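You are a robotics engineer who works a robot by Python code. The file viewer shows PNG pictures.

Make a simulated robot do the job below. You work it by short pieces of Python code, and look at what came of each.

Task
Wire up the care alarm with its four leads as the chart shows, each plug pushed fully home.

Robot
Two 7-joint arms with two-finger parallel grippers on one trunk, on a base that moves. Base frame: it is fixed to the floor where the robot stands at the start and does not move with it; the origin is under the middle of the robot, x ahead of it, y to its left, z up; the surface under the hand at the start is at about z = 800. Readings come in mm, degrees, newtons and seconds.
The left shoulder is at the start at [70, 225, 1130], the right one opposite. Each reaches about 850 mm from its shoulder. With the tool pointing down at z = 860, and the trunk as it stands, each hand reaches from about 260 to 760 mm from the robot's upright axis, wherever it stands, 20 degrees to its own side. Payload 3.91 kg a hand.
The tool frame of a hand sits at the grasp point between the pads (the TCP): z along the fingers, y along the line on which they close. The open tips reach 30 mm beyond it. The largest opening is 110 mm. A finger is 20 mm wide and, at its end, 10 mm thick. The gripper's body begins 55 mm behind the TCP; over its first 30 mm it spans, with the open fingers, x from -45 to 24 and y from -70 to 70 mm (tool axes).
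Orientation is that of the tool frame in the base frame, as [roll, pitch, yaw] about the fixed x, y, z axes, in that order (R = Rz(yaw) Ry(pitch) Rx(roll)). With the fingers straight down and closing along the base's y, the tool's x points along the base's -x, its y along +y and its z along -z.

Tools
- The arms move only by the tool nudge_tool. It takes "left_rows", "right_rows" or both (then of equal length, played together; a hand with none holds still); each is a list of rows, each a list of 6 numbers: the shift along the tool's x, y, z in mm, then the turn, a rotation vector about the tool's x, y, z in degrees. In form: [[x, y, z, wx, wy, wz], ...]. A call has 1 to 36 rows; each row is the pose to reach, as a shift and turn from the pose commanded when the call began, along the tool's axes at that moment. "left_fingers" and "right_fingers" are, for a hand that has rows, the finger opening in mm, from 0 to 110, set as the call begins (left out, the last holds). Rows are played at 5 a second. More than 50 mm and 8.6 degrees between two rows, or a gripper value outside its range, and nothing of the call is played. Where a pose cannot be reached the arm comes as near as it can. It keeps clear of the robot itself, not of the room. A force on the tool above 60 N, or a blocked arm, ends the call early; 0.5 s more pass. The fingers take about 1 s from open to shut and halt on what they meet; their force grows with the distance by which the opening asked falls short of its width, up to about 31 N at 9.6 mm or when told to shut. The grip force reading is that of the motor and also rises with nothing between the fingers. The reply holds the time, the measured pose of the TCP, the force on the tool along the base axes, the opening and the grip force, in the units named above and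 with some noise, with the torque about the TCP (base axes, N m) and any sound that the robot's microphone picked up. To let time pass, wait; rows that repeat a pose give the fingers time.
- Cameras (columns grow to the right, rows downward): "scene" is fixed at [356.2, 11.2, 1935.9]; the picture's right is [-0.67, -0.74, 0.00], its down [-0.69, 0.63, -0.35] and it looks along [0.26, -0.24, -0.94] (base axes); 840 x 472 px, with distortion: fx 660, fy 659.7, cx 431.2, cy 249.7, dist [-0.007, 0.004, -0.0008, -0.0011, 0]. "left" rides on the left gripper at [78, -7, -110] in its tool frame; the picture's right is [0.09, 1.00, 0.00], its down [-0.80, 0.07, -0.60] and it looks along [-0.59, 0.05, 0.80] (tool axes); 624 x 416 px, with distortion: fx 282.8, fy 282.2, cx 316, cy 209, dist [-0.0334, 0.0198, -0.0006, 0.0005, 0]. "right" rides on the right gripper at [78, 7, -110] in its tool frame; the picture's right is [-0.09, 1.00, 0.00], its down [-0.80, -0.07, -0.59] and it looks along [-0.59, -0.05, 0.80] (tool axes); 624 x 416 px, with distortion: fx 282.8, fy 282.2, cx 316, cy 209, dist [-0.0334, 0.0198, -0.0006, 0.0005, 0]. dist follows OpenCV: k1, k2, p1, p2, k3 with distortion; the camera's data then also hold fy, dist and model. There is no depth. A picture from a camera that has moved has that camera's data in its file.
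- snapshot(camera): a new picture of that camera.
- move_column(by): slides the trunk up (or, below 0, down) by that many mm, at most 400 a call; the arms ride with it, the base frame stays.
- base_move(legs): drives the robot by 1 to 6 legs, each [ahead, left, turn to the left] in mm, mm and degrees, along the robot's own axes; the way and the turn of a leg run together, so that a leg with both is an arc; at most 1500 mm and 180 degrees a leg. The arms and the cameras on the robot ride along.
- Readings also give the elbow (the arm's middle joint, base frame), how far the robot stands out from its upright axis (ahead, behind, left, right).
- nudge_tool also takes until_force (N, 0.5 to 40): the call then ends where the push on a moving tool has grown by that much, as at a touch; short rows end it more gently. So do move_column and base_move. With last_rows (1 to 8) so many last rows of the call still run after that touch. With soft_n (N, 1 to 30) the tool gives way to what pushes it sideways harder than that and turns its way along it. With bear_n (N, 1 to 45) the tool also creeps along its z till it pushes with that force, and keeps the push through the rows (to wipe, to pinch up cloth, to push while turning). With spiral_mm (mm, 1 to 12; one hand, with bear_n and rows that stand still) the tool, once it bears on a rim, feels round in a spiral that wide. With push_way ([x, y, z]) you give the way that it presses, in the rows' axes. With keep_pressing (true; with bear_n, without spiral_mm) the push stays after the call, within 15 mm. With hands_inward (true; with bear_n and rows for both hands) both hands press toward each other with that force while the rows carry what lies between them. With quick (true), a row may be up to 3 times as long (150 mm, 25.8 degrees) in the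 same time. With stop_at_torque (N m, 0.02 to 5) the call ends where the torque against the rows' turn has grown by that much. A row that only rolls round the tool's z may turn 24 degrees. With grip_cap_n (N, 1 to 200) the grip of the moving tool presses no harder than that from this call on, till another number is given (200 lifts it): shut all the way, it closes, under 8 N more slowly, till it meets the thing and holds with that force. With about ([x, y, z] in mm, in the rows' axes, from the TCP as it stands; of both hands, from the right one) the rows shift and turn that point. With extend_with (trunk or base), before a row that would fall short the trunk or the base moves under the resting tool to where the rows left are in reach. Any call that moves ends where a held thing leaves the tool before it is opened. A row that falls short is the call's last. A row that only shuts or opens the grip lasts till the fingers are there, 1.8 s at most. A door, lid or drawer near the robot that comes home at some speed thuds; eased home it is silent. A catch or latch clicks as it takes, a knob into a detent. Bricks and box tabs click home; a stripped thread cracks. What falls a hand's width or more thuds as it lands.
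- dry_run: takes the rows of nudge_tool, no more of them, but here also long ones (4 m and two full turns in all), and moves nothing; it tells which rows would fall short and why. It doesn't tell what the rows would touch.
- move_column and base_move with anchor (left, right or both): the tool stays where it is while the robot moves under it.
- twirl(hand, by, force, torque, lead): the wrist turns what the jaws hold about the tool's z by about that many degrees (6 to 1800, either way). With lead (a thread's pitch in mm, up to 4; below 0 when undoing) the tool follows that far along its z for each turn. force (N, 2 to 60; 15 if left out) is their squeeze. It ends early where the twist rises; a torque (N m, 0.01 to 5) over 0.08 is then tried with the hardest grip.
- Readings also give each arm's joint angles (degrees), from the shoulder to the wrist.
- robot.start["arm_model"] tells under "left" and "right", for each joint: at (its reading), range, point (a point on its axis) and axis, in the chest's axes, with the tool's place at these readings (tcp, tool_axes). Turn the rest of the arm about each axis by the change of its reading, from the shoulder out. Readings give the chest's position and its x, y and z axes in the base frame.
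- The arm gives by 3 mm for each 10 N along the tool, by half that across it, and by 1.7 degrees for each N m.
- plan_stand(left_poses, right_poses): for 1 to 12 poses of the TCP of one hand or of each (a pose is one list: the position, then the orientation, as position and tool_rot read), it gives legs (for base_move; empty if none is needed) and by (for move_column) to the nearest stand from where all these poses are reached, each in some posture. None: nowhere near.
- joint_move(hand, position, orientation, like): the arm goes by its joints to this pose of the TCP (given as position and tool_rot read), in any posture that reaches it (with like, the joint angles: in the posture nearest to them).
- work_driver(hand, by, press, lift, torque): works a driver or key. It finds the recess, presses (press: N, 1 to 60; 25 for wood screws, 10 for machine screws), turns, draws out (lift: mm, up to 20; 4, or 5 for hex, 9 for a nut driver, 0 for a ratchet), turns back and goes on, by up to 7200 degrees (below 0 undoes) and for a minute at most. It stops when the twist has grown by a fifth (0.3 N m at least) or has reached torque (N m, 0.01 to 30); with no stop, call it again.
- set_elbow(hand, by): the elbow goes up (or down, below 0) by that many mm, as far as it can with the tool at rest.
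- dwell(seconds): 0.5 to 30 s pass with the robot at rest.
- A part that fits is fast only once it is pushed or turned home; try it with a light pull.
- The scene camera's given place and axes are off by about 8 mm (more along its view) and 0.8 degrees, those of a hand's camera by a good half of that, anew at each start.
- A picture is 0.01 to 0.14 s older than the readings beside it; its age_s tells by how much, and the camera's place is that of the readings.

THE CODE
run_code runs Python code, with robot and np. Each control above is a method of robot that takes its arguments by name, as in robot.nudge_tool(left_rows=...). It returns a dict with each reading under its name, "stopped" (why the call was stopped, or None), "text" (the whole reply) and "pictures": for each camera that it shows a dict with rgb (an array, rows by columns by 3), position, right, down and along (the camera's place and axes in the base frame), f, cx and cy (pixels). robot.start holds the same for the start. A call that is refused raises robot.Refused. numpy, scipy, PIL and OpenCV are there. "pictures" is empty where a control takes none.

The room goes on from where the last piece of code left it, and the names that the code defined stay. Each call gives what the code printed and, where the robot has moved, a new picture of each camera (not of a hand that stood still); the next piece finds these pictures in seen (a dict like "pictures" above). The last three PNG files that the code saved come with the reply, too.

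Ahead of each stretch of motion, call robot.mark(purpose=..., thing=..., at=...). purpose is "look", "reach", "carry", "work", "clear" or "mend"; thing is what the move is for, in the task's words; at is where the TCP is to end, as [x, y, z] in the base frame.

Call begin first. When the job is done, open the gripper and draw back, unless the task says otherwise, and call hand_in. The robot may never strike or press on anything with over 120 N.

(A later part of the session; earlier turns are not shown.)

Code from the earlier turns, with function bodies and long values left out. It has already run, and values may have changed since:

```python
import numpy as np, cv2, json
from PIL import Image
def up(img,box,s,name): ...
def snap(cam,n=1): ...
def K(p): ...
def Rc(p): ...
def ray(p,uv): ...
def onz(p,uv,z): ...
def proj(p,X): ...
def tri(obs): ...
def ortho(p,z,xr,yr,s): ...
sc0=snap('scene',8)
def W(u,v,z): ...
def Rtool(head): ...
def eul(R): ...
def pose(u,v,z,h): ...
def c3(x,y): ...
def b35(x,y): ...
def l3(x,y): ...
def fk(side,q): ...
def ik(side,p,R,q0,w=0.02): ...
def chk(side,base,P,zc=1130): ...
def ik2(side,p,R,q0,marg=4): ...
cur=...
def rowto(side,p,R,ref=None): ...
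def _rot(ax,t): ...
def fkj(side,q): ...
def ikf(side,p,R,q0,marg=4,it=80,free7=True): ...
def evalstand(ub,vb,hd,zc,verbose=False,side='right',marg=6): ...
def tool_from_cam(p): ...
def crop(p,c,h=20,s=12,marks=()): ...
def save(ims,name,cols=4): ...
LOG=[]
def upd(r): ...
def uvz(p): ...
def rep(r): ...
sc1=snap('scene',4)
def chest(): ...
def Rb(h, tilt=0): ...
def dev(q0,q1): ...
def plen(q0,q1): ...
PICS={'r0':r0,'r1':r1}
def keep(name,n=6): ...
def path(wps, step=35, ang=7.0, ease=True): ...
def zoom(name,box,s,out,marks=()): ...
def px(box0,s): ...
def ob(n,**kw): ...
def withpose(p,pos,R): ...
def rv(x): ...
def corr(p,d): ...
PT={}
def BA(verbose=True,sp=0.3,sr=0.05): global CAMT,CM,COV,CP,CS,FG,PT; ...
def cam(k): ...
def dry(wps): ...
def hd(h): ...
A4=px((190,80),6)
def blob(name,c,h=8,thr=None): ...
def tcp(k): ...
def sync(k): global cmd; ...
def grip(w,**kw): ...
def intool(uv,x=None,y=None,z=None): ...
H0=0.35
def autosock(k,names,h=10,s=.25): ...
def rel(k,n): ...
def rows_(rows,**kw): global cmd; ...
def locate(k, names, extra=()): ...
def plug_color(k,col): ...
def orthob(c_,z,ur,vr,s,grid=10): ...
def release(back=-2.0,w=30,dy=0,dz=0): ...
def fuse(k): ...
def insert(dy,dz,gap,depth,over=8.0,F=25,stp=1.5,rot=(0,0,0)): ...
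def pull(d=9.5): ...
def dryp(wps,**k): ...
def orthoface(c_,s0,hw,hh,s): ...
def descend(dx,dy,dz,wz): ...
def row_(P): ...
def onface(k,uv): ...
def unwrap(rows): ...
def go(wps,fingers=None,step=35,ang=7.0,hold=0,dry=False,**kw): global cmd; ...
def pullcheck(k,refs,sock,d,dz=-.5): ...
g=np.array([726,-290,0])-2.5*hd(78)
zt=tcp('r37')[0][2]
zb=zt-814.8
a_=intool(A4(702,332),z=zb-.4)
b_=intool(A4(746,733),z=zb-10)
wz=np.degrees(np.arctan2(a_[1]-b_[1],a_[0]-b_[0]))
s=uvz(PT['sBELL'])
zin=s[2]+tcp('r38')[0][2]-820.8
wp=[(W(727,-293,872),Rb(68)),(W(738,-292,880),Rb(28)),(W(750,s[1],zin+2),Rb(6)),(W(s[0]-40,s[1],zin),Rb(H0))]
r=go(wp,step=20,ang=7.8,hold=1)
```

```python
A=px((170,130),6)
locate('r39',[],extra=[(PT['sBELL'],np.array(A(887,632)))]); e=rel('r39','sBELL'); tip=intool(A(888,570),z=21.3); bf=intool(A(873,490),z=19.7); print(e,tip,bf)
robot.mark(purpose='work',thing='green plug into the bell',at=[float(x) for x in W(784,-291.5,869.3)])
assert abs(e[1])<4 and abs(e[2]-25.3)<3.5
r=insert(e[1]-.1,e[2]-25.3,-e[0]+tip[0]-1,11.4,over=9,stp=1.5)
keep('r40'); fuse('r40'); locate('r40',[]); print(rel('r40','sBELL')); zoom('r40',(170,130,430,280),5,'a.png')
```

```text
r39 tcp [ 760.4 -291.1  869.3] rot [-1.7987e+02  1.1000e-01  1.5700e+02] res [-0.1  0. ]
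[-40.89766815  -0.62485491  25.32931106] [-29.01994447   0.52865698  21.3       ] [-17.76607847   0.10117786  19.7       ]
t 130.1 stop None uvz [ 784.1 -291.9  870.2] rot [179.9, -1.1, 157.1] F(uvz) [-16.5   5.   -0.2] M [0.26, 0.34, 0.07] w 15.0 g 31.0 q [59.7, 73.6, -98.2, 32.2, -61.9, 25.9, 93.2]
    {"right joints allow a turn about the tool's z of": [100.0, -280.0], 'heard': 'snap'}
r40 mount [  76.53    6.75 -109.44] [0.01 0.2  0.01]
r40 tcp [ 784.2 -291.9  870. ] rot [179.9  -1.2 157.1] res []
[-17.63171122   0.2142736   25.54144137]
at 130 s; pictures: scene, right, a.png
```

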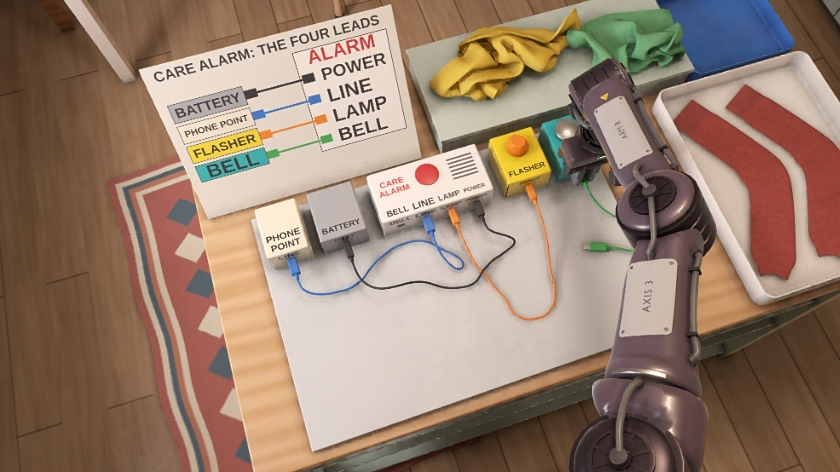

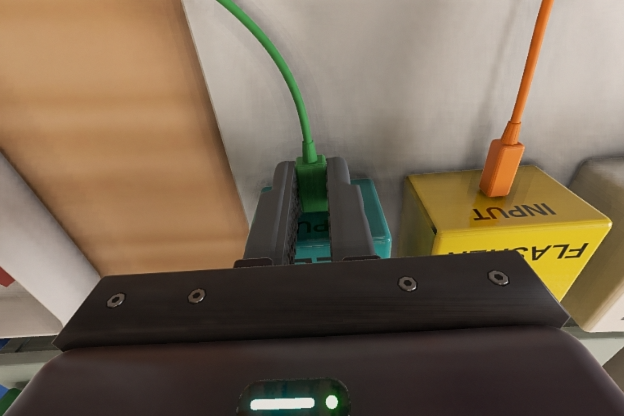

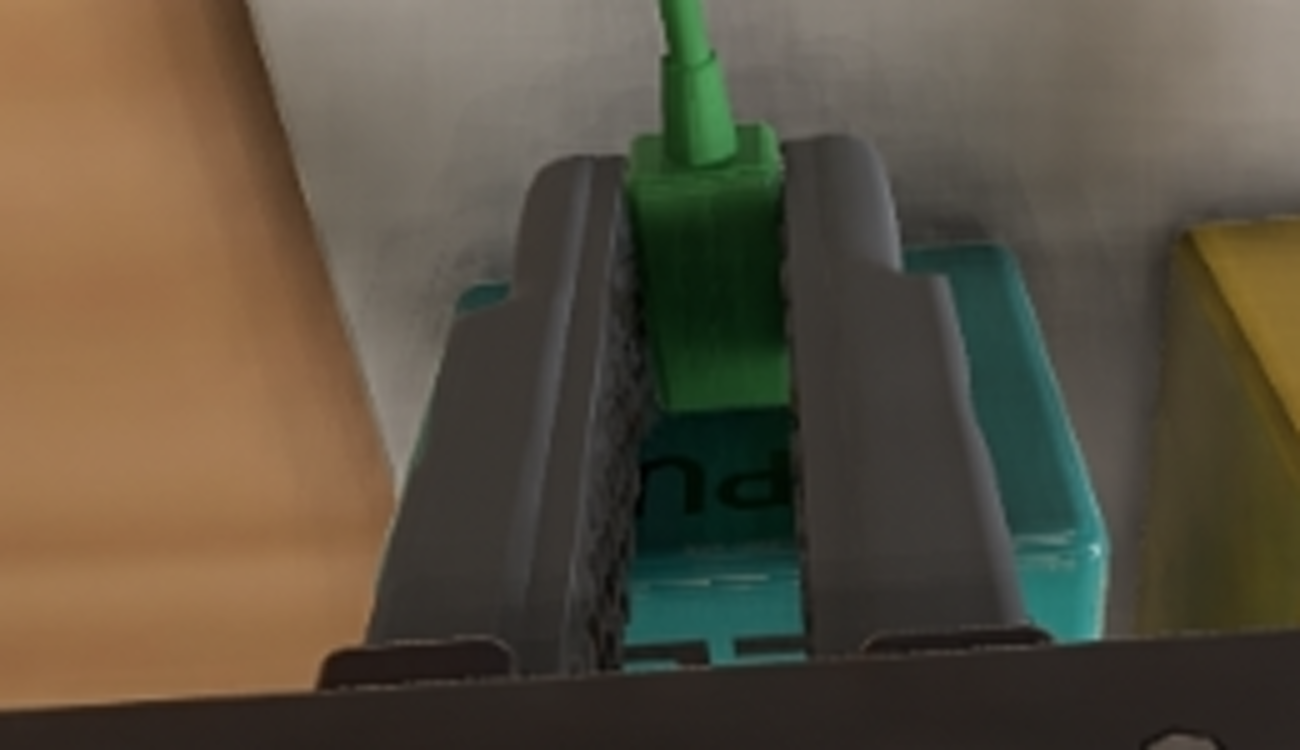

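```python
r,e=pullcheck('r41',[],'sBELL',12,dz=0)
PICS['sc7']=snap('scene',6)
save([orthob(cam('sc7'),827,(620,700),(-330,-235),7,grid=10),orthob(cam('sc6'),827,(620,700),(-330,-235),7,grid=10)],'b.png')
# cable length from the first unobstructed view
im=orthob(cam('sc1') if 'sc1' in PICS else corr(sc1,CS),815,(540,800),(-560,-230),3,grid=50); Image.fromarray(im).save('a.png')
```

```text
t 130.9 stop None uvz [ 782.9 -291.8  867.9] rot [-180.0, 0.3, 157.1] F(uvz) [ 4.8  1.1 -3. ] M [0.04, -0.03, -0.02] w 15.0 g 31.2 q [58.1, 78.9, -95.2, 41.2, -59.1, 22.3, 96.5]
    {"right joints allow a turn about the tool's z of": [80.0, -280.0]}
r41 mount [  76.92    5.91 -112.4 ] [-0.2   0.15 -0.08]
r41 tcp [ 782.9 -292.   868.4] rot [179.9    0.21 157.14] res []
[-18.291774     0.24626667  24.41926683]
at 131 s; pictures: scene, b.png, a.png
```

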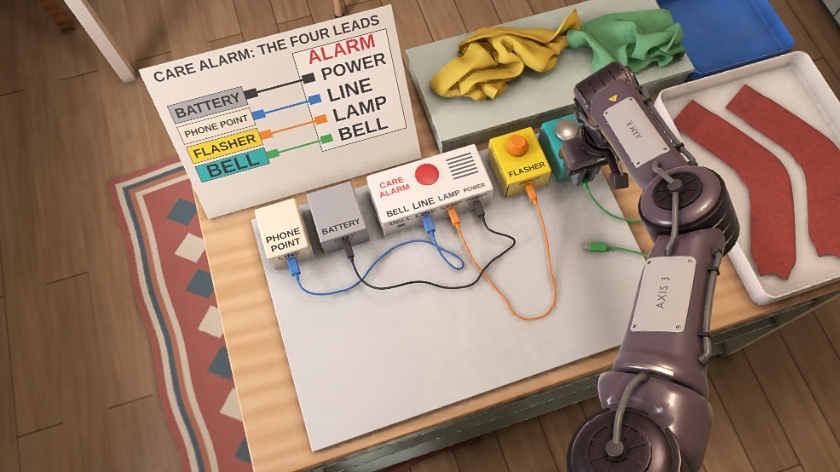

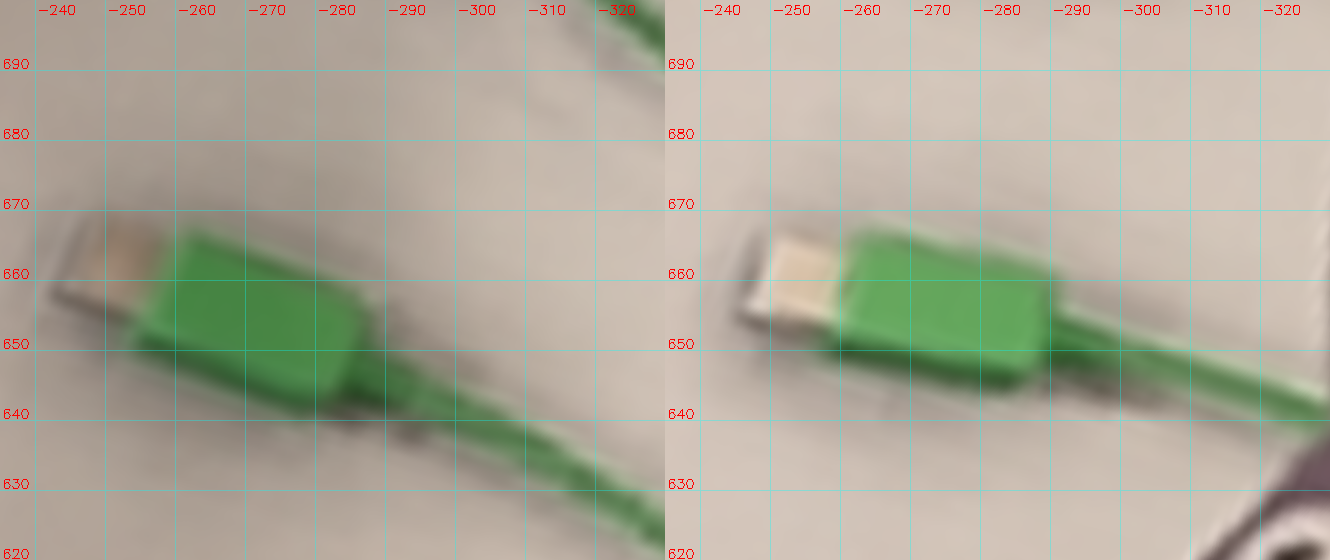

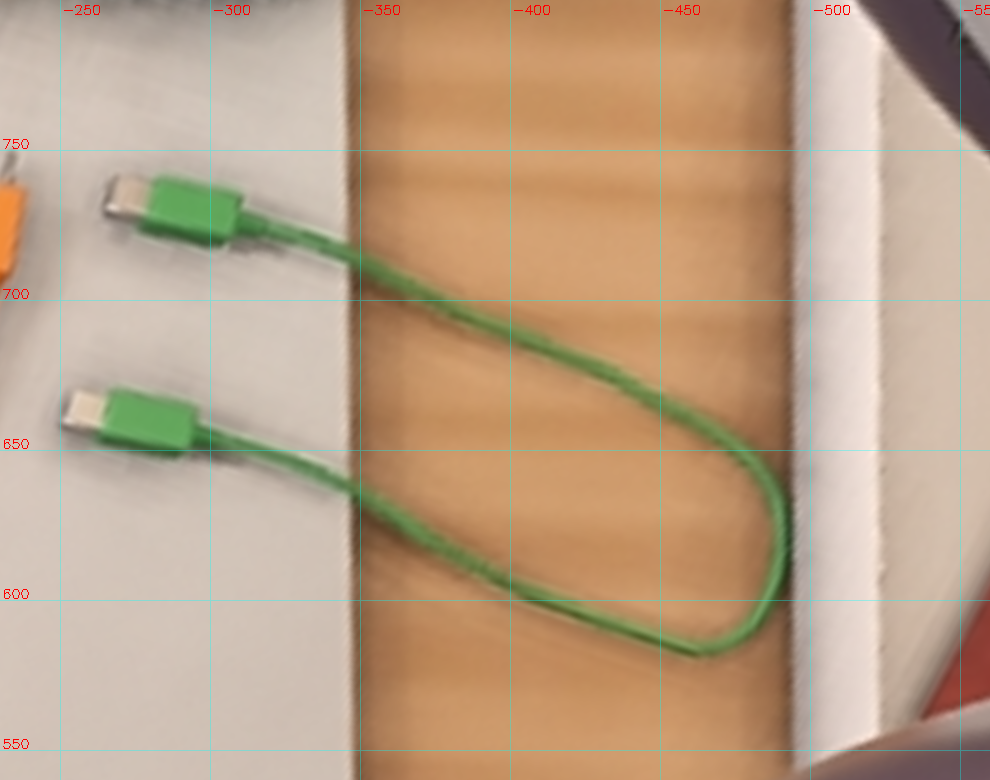

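```python
r=release(back=-2,w=31)
cmd=((cur['right'][0]+tcp('r41')[0])/2,Rb(H0))
g=np.array([655,-271.3,0])-2.5*hd(69)
robot.mark(purpose='reach',thing='green lead, plug for BELL on the alarm',at=[float(x) for x in W(g[0],g[1],847)])
r=go([(W(777,-291,901),Rb(1)),(W(715,-283,910),Rb(34)),(W(662,-275,893),Rb(64)),(W(g[0],g[1],878),Rb(69)),(W(g[0],g[1],865),Rb(69))],step=26,ang=7.5)
if r: keep('r42'); fuse('r42'); zoom('r42',(190,80,450,270),6,'a.png')
```

```text
t 131.7 stop None uvz [ 782.2 -294.6  869.2] rot [179.9, 0.2, 157.0] F(uvz) [ 1.3 -0.4  0.5] M [0.0, -0.04, 0.0] w 30.9 g 0.0 q [57.9, 78.4, -95.4, 40.0, -59.2, 22.9, 96.1]
    {"right joints allow a turn about the tool's z of": [80.0, -280.0]}
t 134.3 stop None uvz [ 654.9 -272.8  866.5] rot [179.8, 0.0, -134.3] F(uvz) [ 0.3  0.3 -0.1] M [-0.01, 0.02, 0.01] w 30.9 g 0.1 q [62.6, 103.6, -106.8, 85.6, -46.8, 9.4, 43.7]
    {"right joints allow a turn about the tool's z of": [130.0, -220.0]}
   meas-cmd [0.8 0.8 1.5] [-0.2  0.  -0. ]
r42 mount [  78.62    7.77 -107.17] [-0.01  0.   -0.03]
at 134 s; pictures: scene, right, a.png
```

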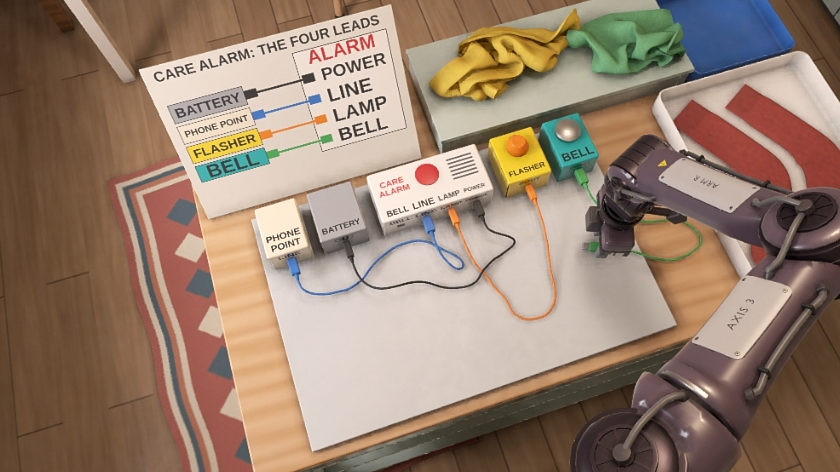

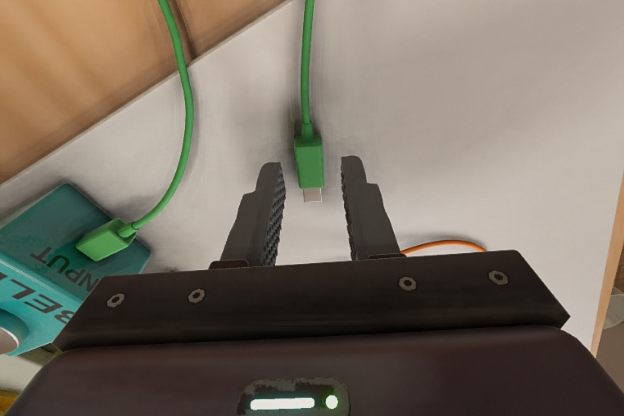

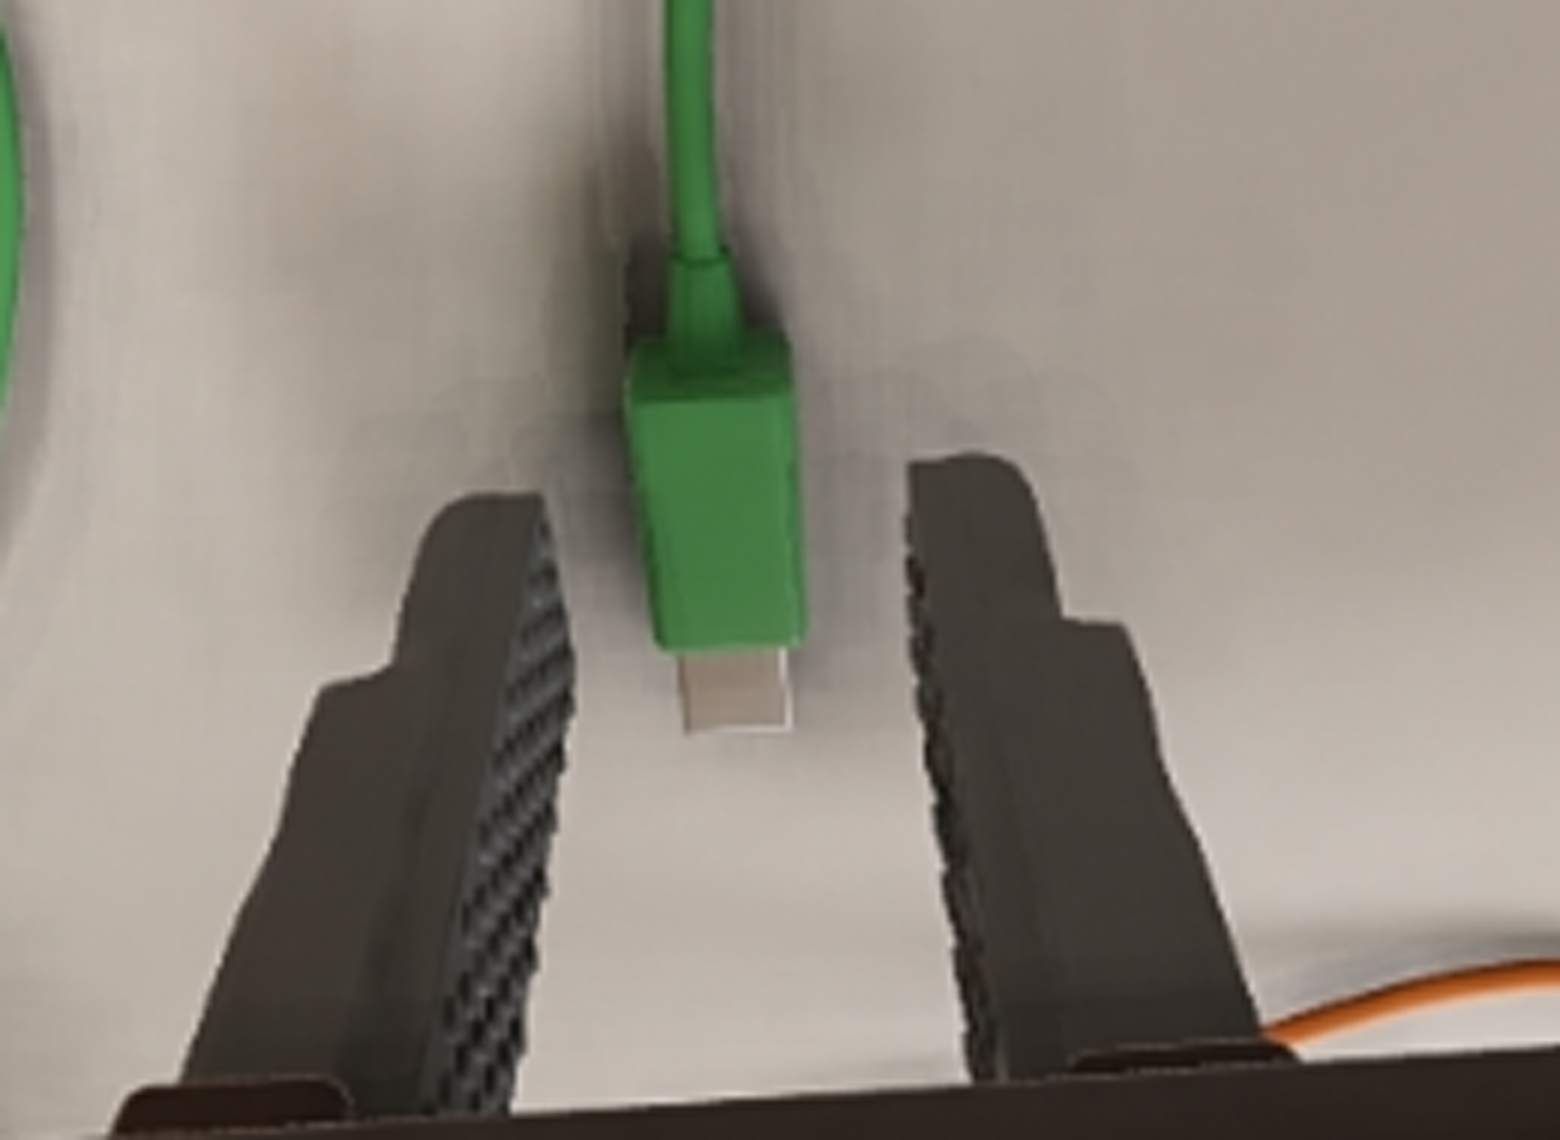

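```python
zt=tcp('r42')[0][2]; zb=zt-814.8; print(zt)
a_=intool(A4(711,334),z=zb-.4); b_=intool(A4(739,733),z=zb-10); print(a_,b_)
wz=np.degrees(np.arctan2(a_[1]-b_[1],a_[0]-b_[0])); print(wz)
r=descend(a_[0]-12,(a_[1]*.75+b_[1]*.25),zt-847,wz)
assert abs(r['right_contact_force'][2])<3
r=grip(0); keep('r43'); fuse('r43'); print(uvz(tcp('r43')[0])); save([zoom(k,(270,140,360,260),6,None) for k in('r38','r43')],'b.png')
assert 13.5<r['right_width']<16.5
cmd=((tcp('r43')[0]+np.array(LOG[-2]['right_position'])*.5)/1.5,Rb(69-wz))
s=uvz(PT['sABELL']); zax=cmd[0][2]-820.9; zin=s[2]+zax; print(zin)
robot.mark(purpose='carry',thing='green lead, plug to BELL on the alarm',at=[float(x) for x in W(s[0]-40,s[1],zin)])
wp=[(W(654,-262,890),Rb(69)),(W(650,-150,925),Rb(66)),(W(675,0,920),Rb(42)),(W(722,50,890),Rb(10)),(W(746,s[1],zin+3),Rb(2)),(W(s[0]-40,s[1],zin),Rb(H0))]
r=go(wp,step=21,ang=7,hold=1)
if r:
    keep('r44'); fuse('r44'); zoom('r44',(170,130,430,280),6,'a.png')
```

```text
865.0845804071278
[14.78792693 -0.91213285 49.88458041] [-25.78181284  -2.13105181  40.28458041]
1.720935585923832
t 135.2 stop None uvz [ 654.3 -276.3  848.4] rot [-179.9, 0.1, -136.2] F(uvz) [0.3 1.1 0. ] M [0.02, 0.0, -0.01] w 30.9 g 0.0 q [61.7, 101.3, -109.7, 83.3, -42.8, 10.1, 46.5]
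    {"right joints allow a turn about the tool's z of": [130.0, -220.0]}
t 136.0 stop None uvz [ 653.  -276.5  848.5] rot [-179.9, 0.0, -136.2] F(uvz) [-0.1  0.2  0. ] M [0.01, 0.0, -0.01] w 14.8 g 31.3 q [61.6, 101.3, -109.7, 83.3, -42.8, 10.1, 46.5]
    {'left_mean force': [0.0, 0.08, 0.09], 'right_mean force': [-0.19, -0.01, -0.19], "right joints allow a turn about the tool's z of": [130.0, -220.0]}
r43 mount [  77.49    5.4  -109.91] [-0.07  0.11 -0.01]
[ 653.66956694 -276.91819582  848.37714785]
871.2801892974404
t 140.9 stop None uvz [757.8  56.4 871.8] rot [179.9, 0.2, 156.8] F(uvz) [-0.5 -0.4 -0.2] M [0.02, 0.0, 0.05] w 14.8 g 31.0 q [66.4, 60.5, -86.1, 69.9, -70.0, -5.1, 135.9]
    {"right joints allow a turn about the tool's z of": [40.0, -320.0]}
   meas-cmd [-1.2  1.2  0.5] [-0.1  -0.2   0.25]
r44 mount [  75.78    5.52 -109.56] [-0.09  0.09 -0.18]
at 141 s; pictures: scene, right, b.png, a.png
```

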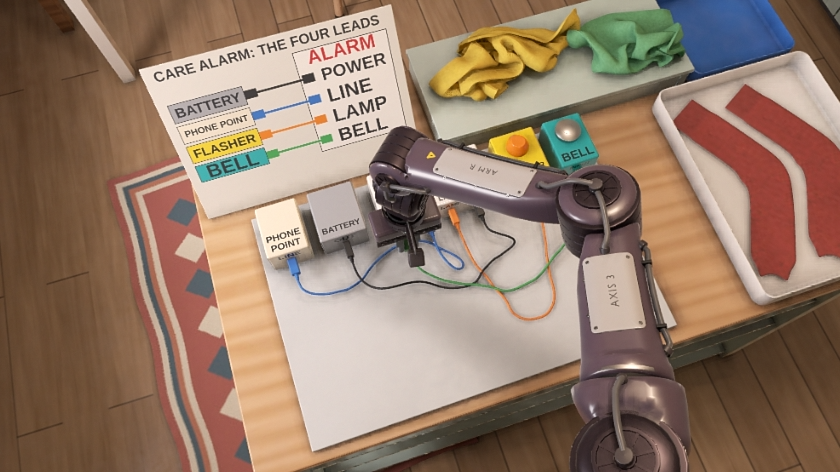

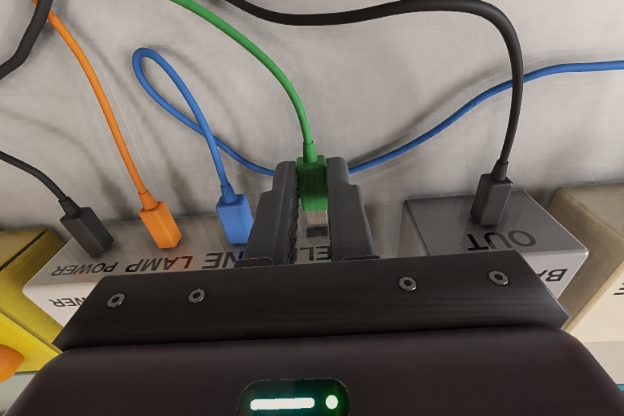

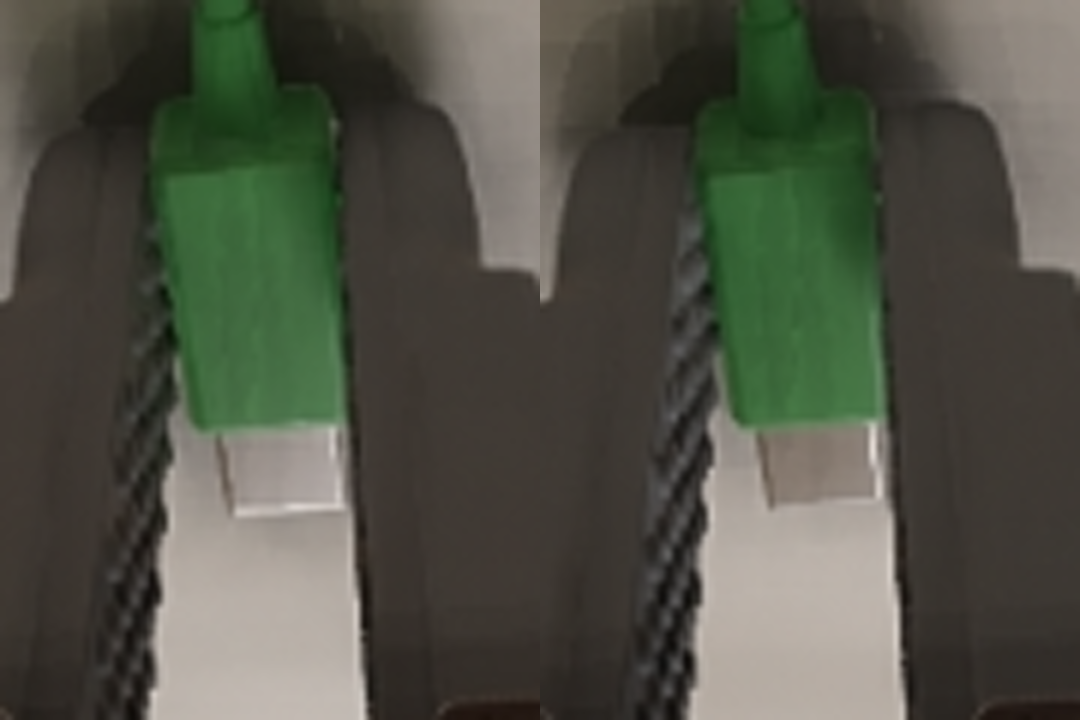

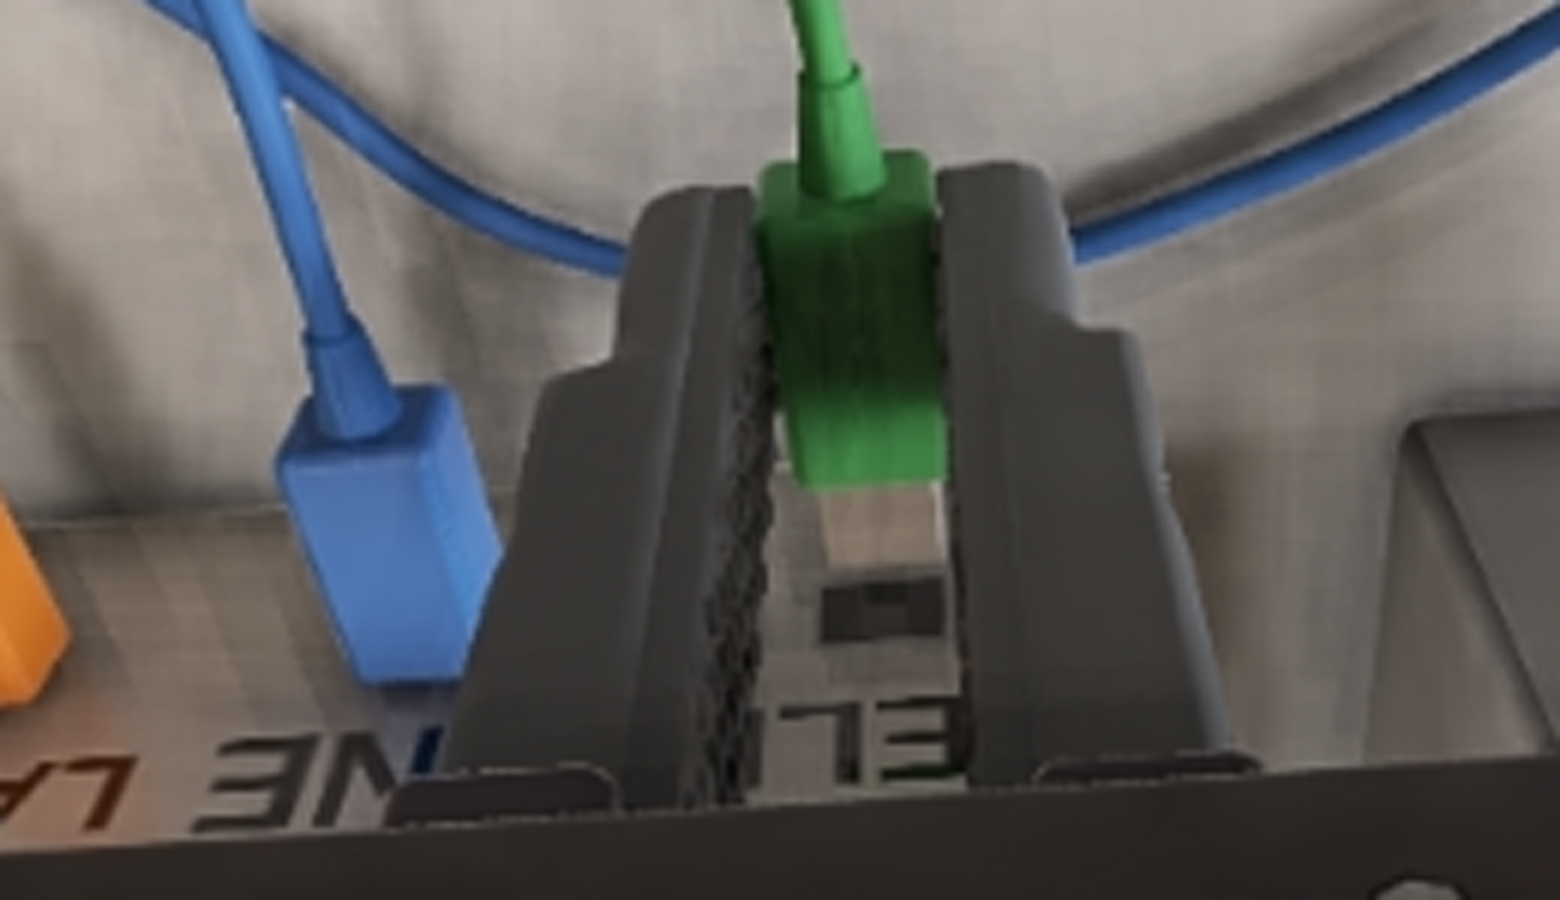

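```python
A=px((170,130),6)
locate('r44',[],extra=[(PT['sABELL'],np.array(A(882,610)))]); e=rel('r44','sABELL'); tip=intool(A(888,566),z=zax-4); bf=intool(A(873,486),z=zax-5.6); print(zax,e,tip,bf)
robot.mark(purpose='work',thing='green plug into BELL on the alarm',at=[float(x) for x in W(780.5,55.2,871.3)])
assert abs(e[1])<4 and abs(e[2]-zax)<3.5
r=insert(e[1]-.1,e[2]-zax,-e[0]+tip[0]-1,11.4,over=8.5,stp=1.5)
keep('r45'); fuse('r45'); locate('r45',[]); print(rel('r45','sABELL')); zoom('r45',(170,130,430,280),5,'a.png')
```

```text
r44 tcp [758.5  56.1 871.9] rot [1.7985e+02 1.7000e-01 1.5689e+02] res [-0.   0.1]
27.484765233071357 [-40.40817076  -1.06516638  28.26905995] [-30.34392254   0.42835801  23.48476523] [-1.89612277e+01 -9.65848218e-03  2.18847652e+01]
t 144.8 stop None uvz [779.4  55.6 871.7] rot [-180.0, -0.8, 157.2] F(uvz) [-16.3  -0.5   3.3] M [0.16, 0.28, 0.0] w 14.8 g 30.4 q [69.9, 56.3, -89.9, 60.4, -70.5, -0.9, 131.5]
    {"right joints allow a turn about the tool's z of": [50.0, -320.0], 'heard': 'snap'}
r45 mount [  76.64    5.97 -111.14] [-0.    0.01 -0.07]
r45 tcp [779.6  55.4 872. ] rot [179.99  -0.82 157.24] res []
[-19.81306178  -0.36154136  27.89434568]
at 145 s; pictures: scene, right, a.png
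```

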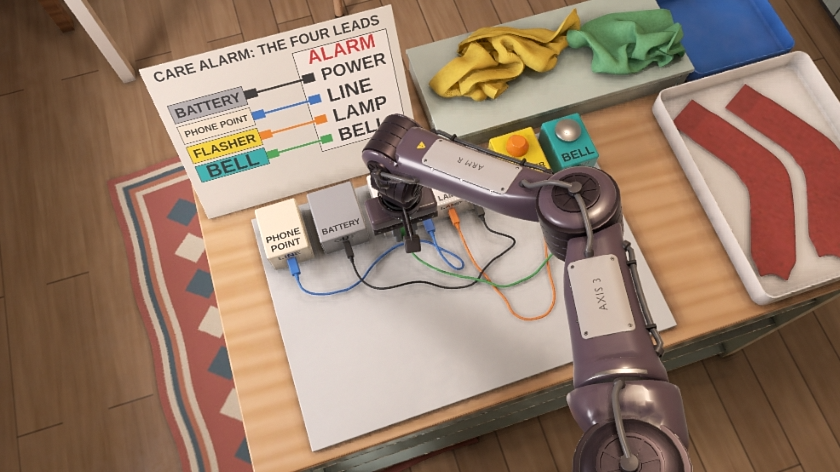

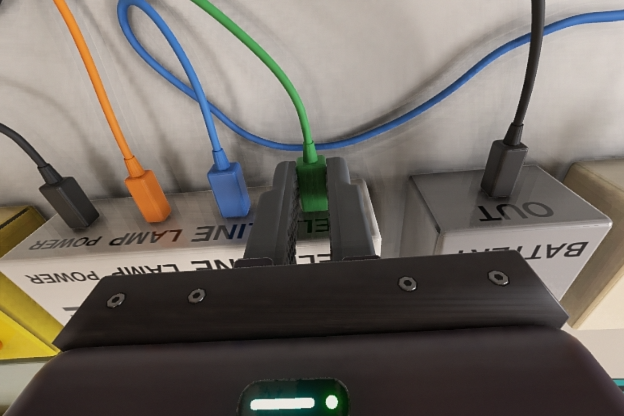

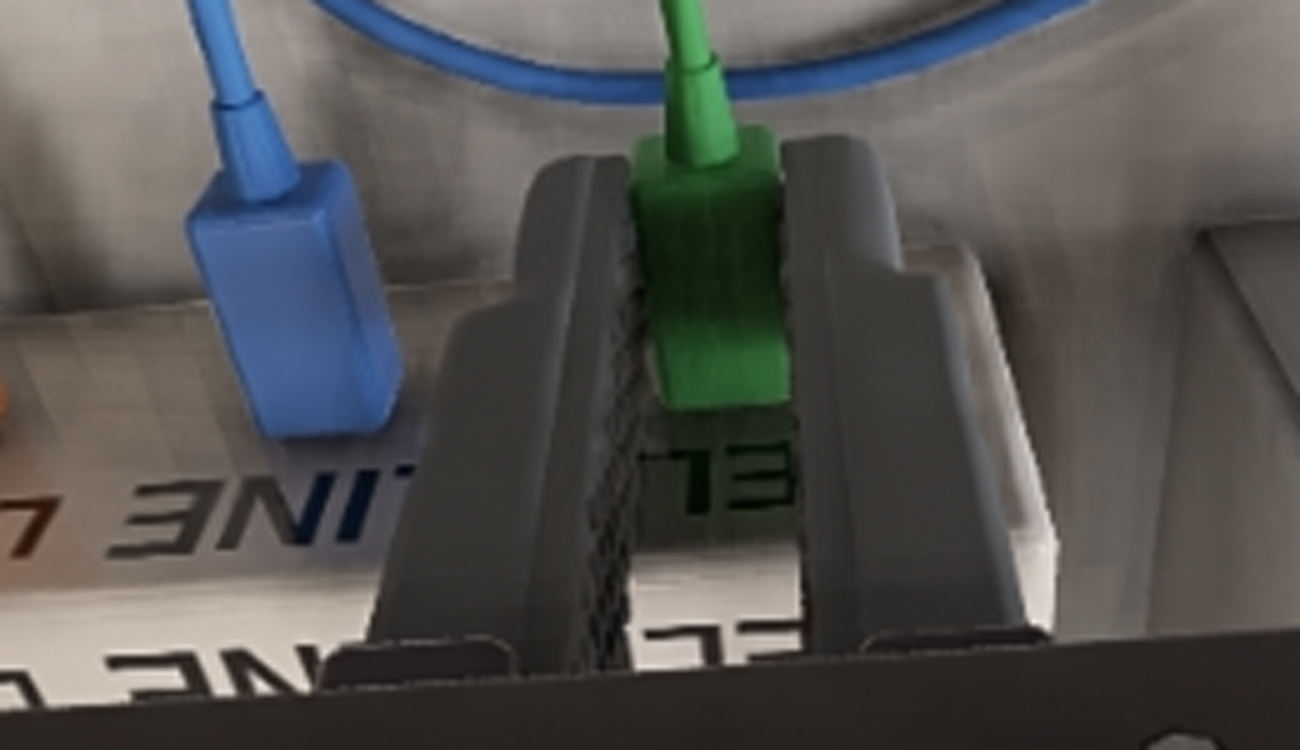

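```python
r,e=pullcheck('r46',[],'sABELL',11.5,dz=-.4)
ok=uvz(np.array(r['right_contact_force']))[0]>2 and e[0]>-21.2; print('holds',ok)
if ok:
    r=release(back=-2,w=30)
    cmd=(cur['right'][0],Rb(H0))
    robot.mark(purpose='clear',thing='care alarm',at=[float(x) for x in W(635,-15,1010)])
    r=go([(W(773,55,907),Rb(H0)),(W(715,25,970),Rb(H0)),(W(635,-15,1010),Rb(H0))],step=30)
    if r:
        keep('r47'); fuse('r47'); zoom('r47',(0,60,624,290),2.6,'a.png')
```

```text
t 145.7 stop None uvz [780.1  55.8 871.2] rot [179.8, 0.4, 156.8] F(uvz) [3.  0.1 0.5] M [-0.05, -0.11, 0.05] w 14.8 g 31.0 q [69.3, 58.3, -89.3, 64.5, -69.4, -2.8, 133.4]
    {"right joints allow a turn about the tool's z of": [40.0, -320.0]}
r46 mount [  78.86    6.18 -109.63] [-0.05 -0.05 -0.16]
r46 tcp [779.8  55.7 871.1] rot [179.77   0.43 156.88] res []
[-18.93937377  -0.67131262  27.47330298]
holds True
t 146.7 stop None uvz [778.3  53.5 870.7] rot [179.6, 0.0, 157.0] F(uvz) [-0.7  0.1  0.8] M [-0.01, 0.01, 0.0] w 29.8 g 0.1 q [69.3, 58.1, -89.2, 63.7, -69.6, -2.1, 132.9]
    {"right joints allow a turn about the tool's z of": [40.0, -320.0]}
8 rows; DRY: right hand would fall short: row 8 (row 8: joint 5 at its end (1 is at the shoulder); short by 13.0 mm and 0.0 degrees; another posture of the arm reaches the last pose; with extend_with the robot looks for a place from which the rows are in reach)
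at 147 s; pictures: scene, right
```

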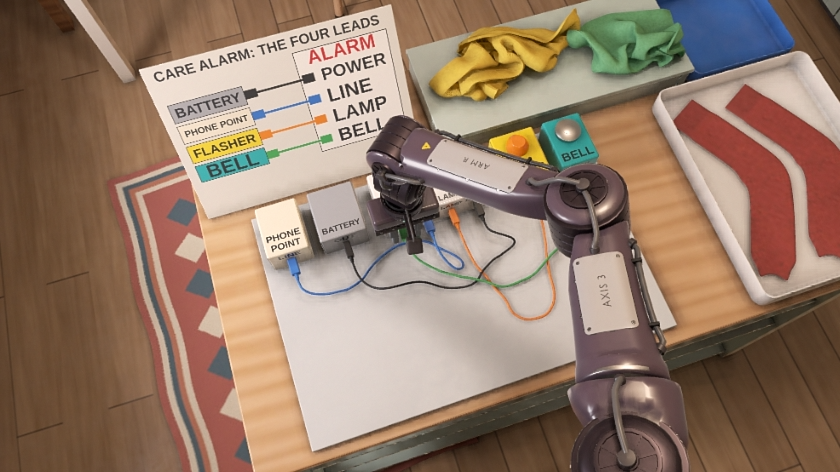

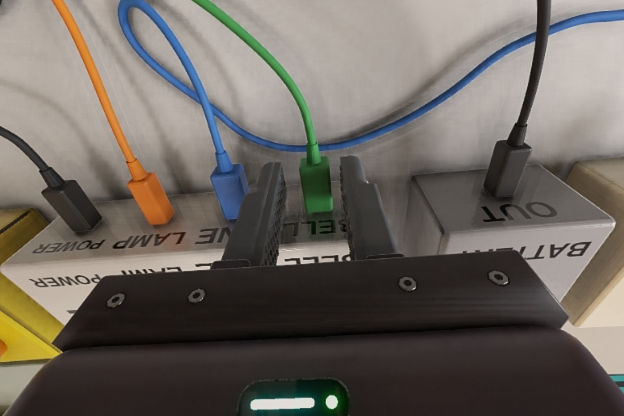

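```python
robot.mark(purpose='clear',thing='care alarm',at=[float(x) for x in W(640,-15,1000)])
r=go([(W(773,55,907),Rb(H0)),(W(715,25,965),Rb(H0,5)),(W(640,-15,1000),Rb(H0,12))],step=30)
if r:
    keep('r47'); fuse('r47'); zoom('r47',(0,60,624,290),2.6,'a.png')
    PICS['sc8']=snap('scene',6)
    save([sc0['rgb'],PICS['sc8']['rgb']],'b.png',cols=1)
```

```text
t 149.3 stop None uvz [ 641.4  -16.  1001.8] rot [180.0, 12.0, 156.9] F(uvz) [-0.5  0.1 -0.4] M [0.0, -0.02, -0.03] w 29.8 g 0.1 q [71.9, 96.3, -80.8, 123.9, -76.3, -14.2, 154.6]
    {"right joints allow a turn about the tool's z of": [10.0, -320.0]}
   meas-cmd [ 1.4 -1.   1.8] [0.03 0.   0.15]
r47 mount [  78.79    5.56 -109.78] [-0.09  0.01 -0.05]
at 149 s; pictures: scene, right, a.png, b.png
```

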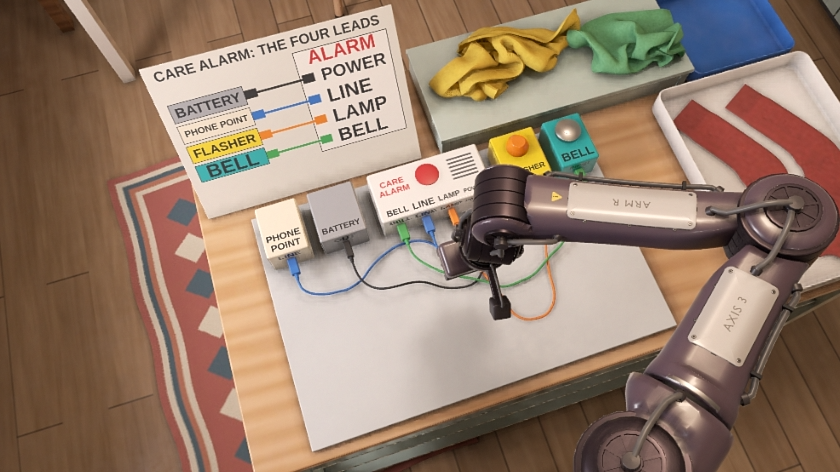

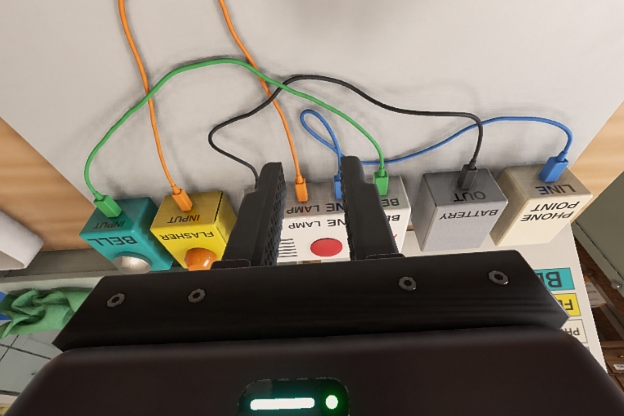

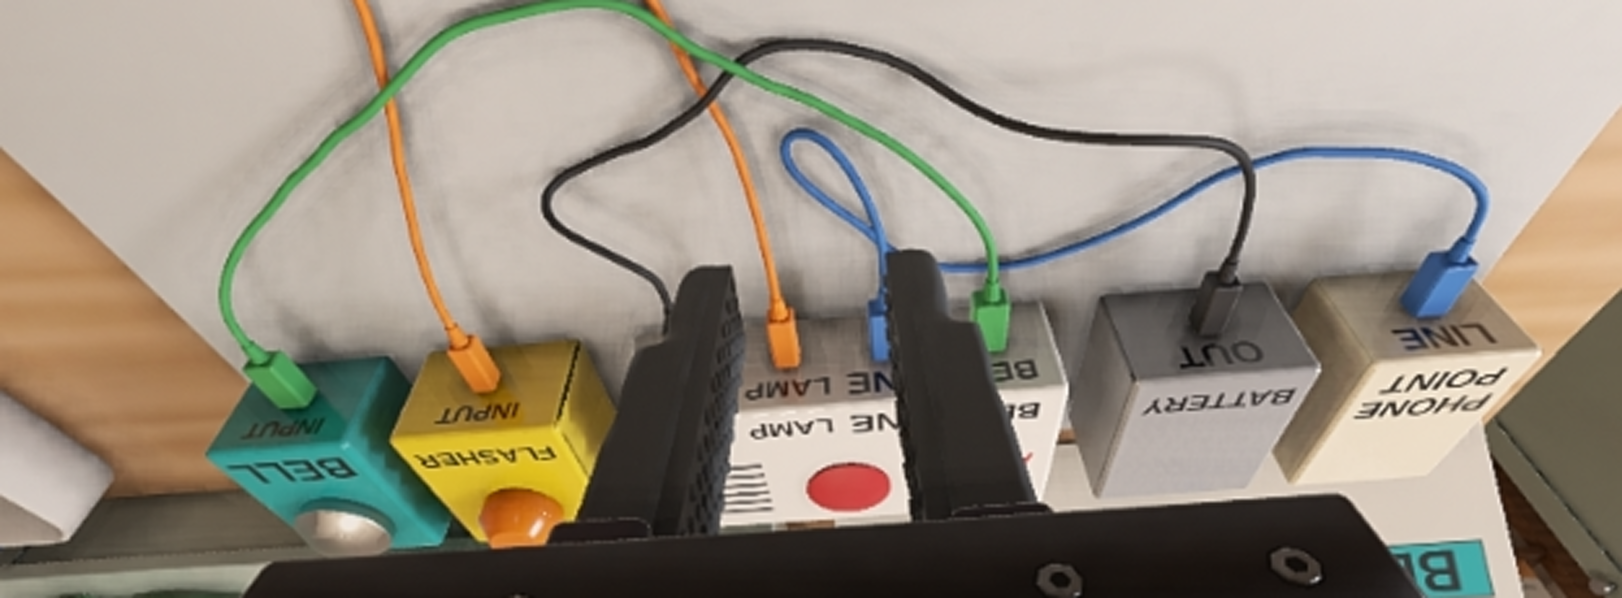

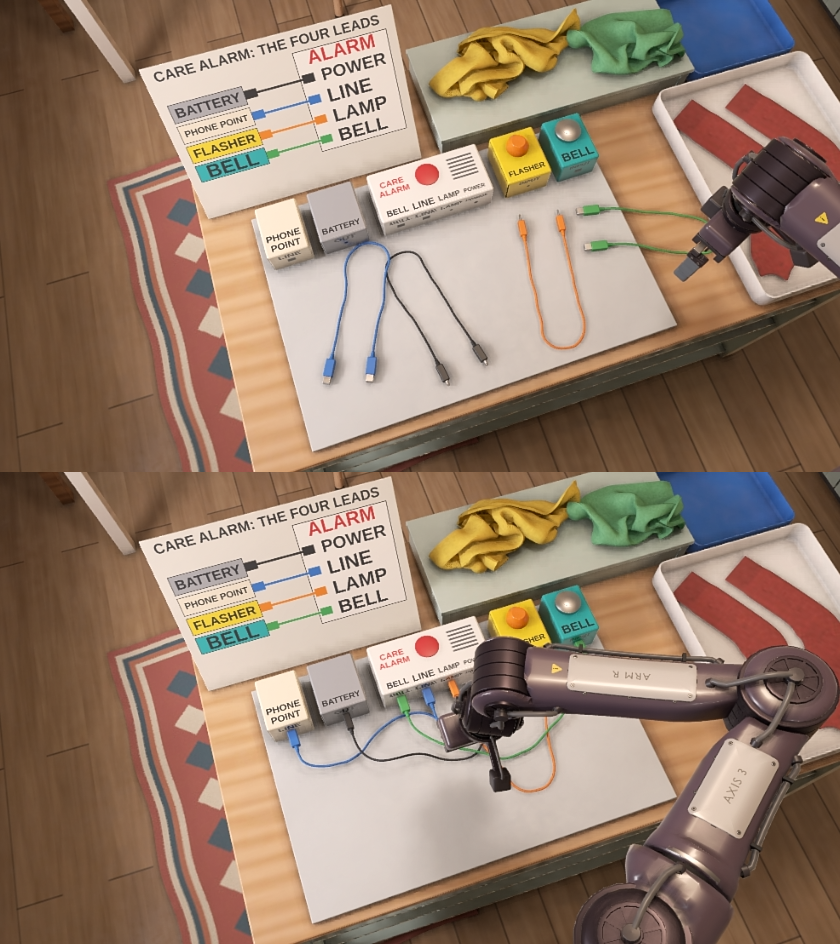

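```python
r=grip(110)
keep('r48'); zoom('r48',(60,130,624,260),2.8,'a.png')
```

```text
t 150.9 stop None uvz [ 641.8  -15.7 1001.5] rot [-179.8, 12.1, 157.1] F(uvz) [-0.3  0.3 -0.5] M [-0.03, -0.02, 0.01] w 109.8 g 0.1 q [71.8, 96.0, -80.6, 123.9, -76.5, -14.3, 154.8]
    {'left_mean force': [-0.02, -0.02, 0.04], 'right_mean force': [0.17, 0.13, 0.04], "right joints allow a turn about the tool's z of": [10.0, -320.0]}
r48 mount [  79.32    6.51 -109.99] [-0.13  0.19  0.11]
at 151 s; pictures: scene, right, a.png
```

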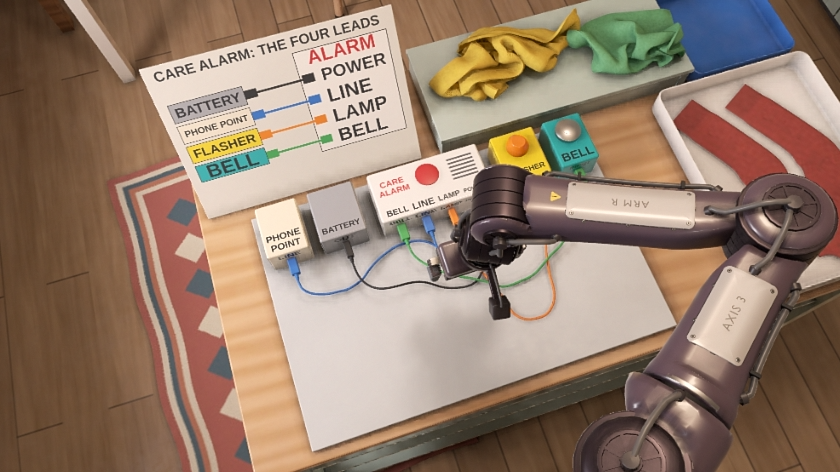

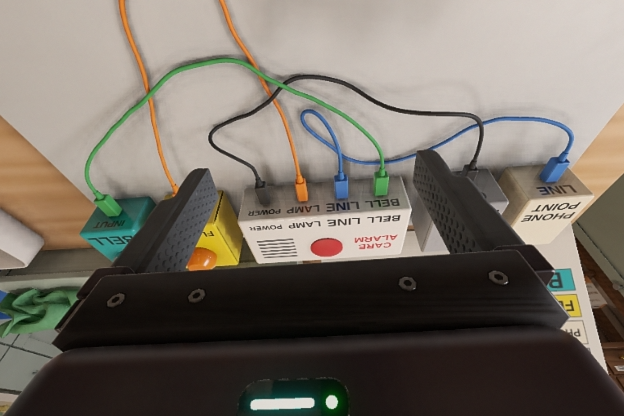

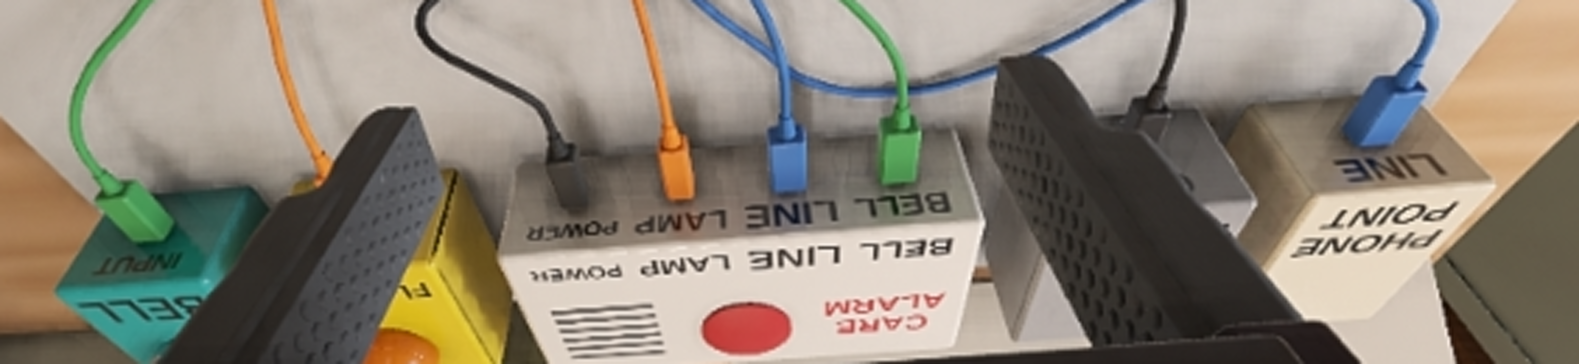

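Request:
hand_in()

```text
Handed in.
```

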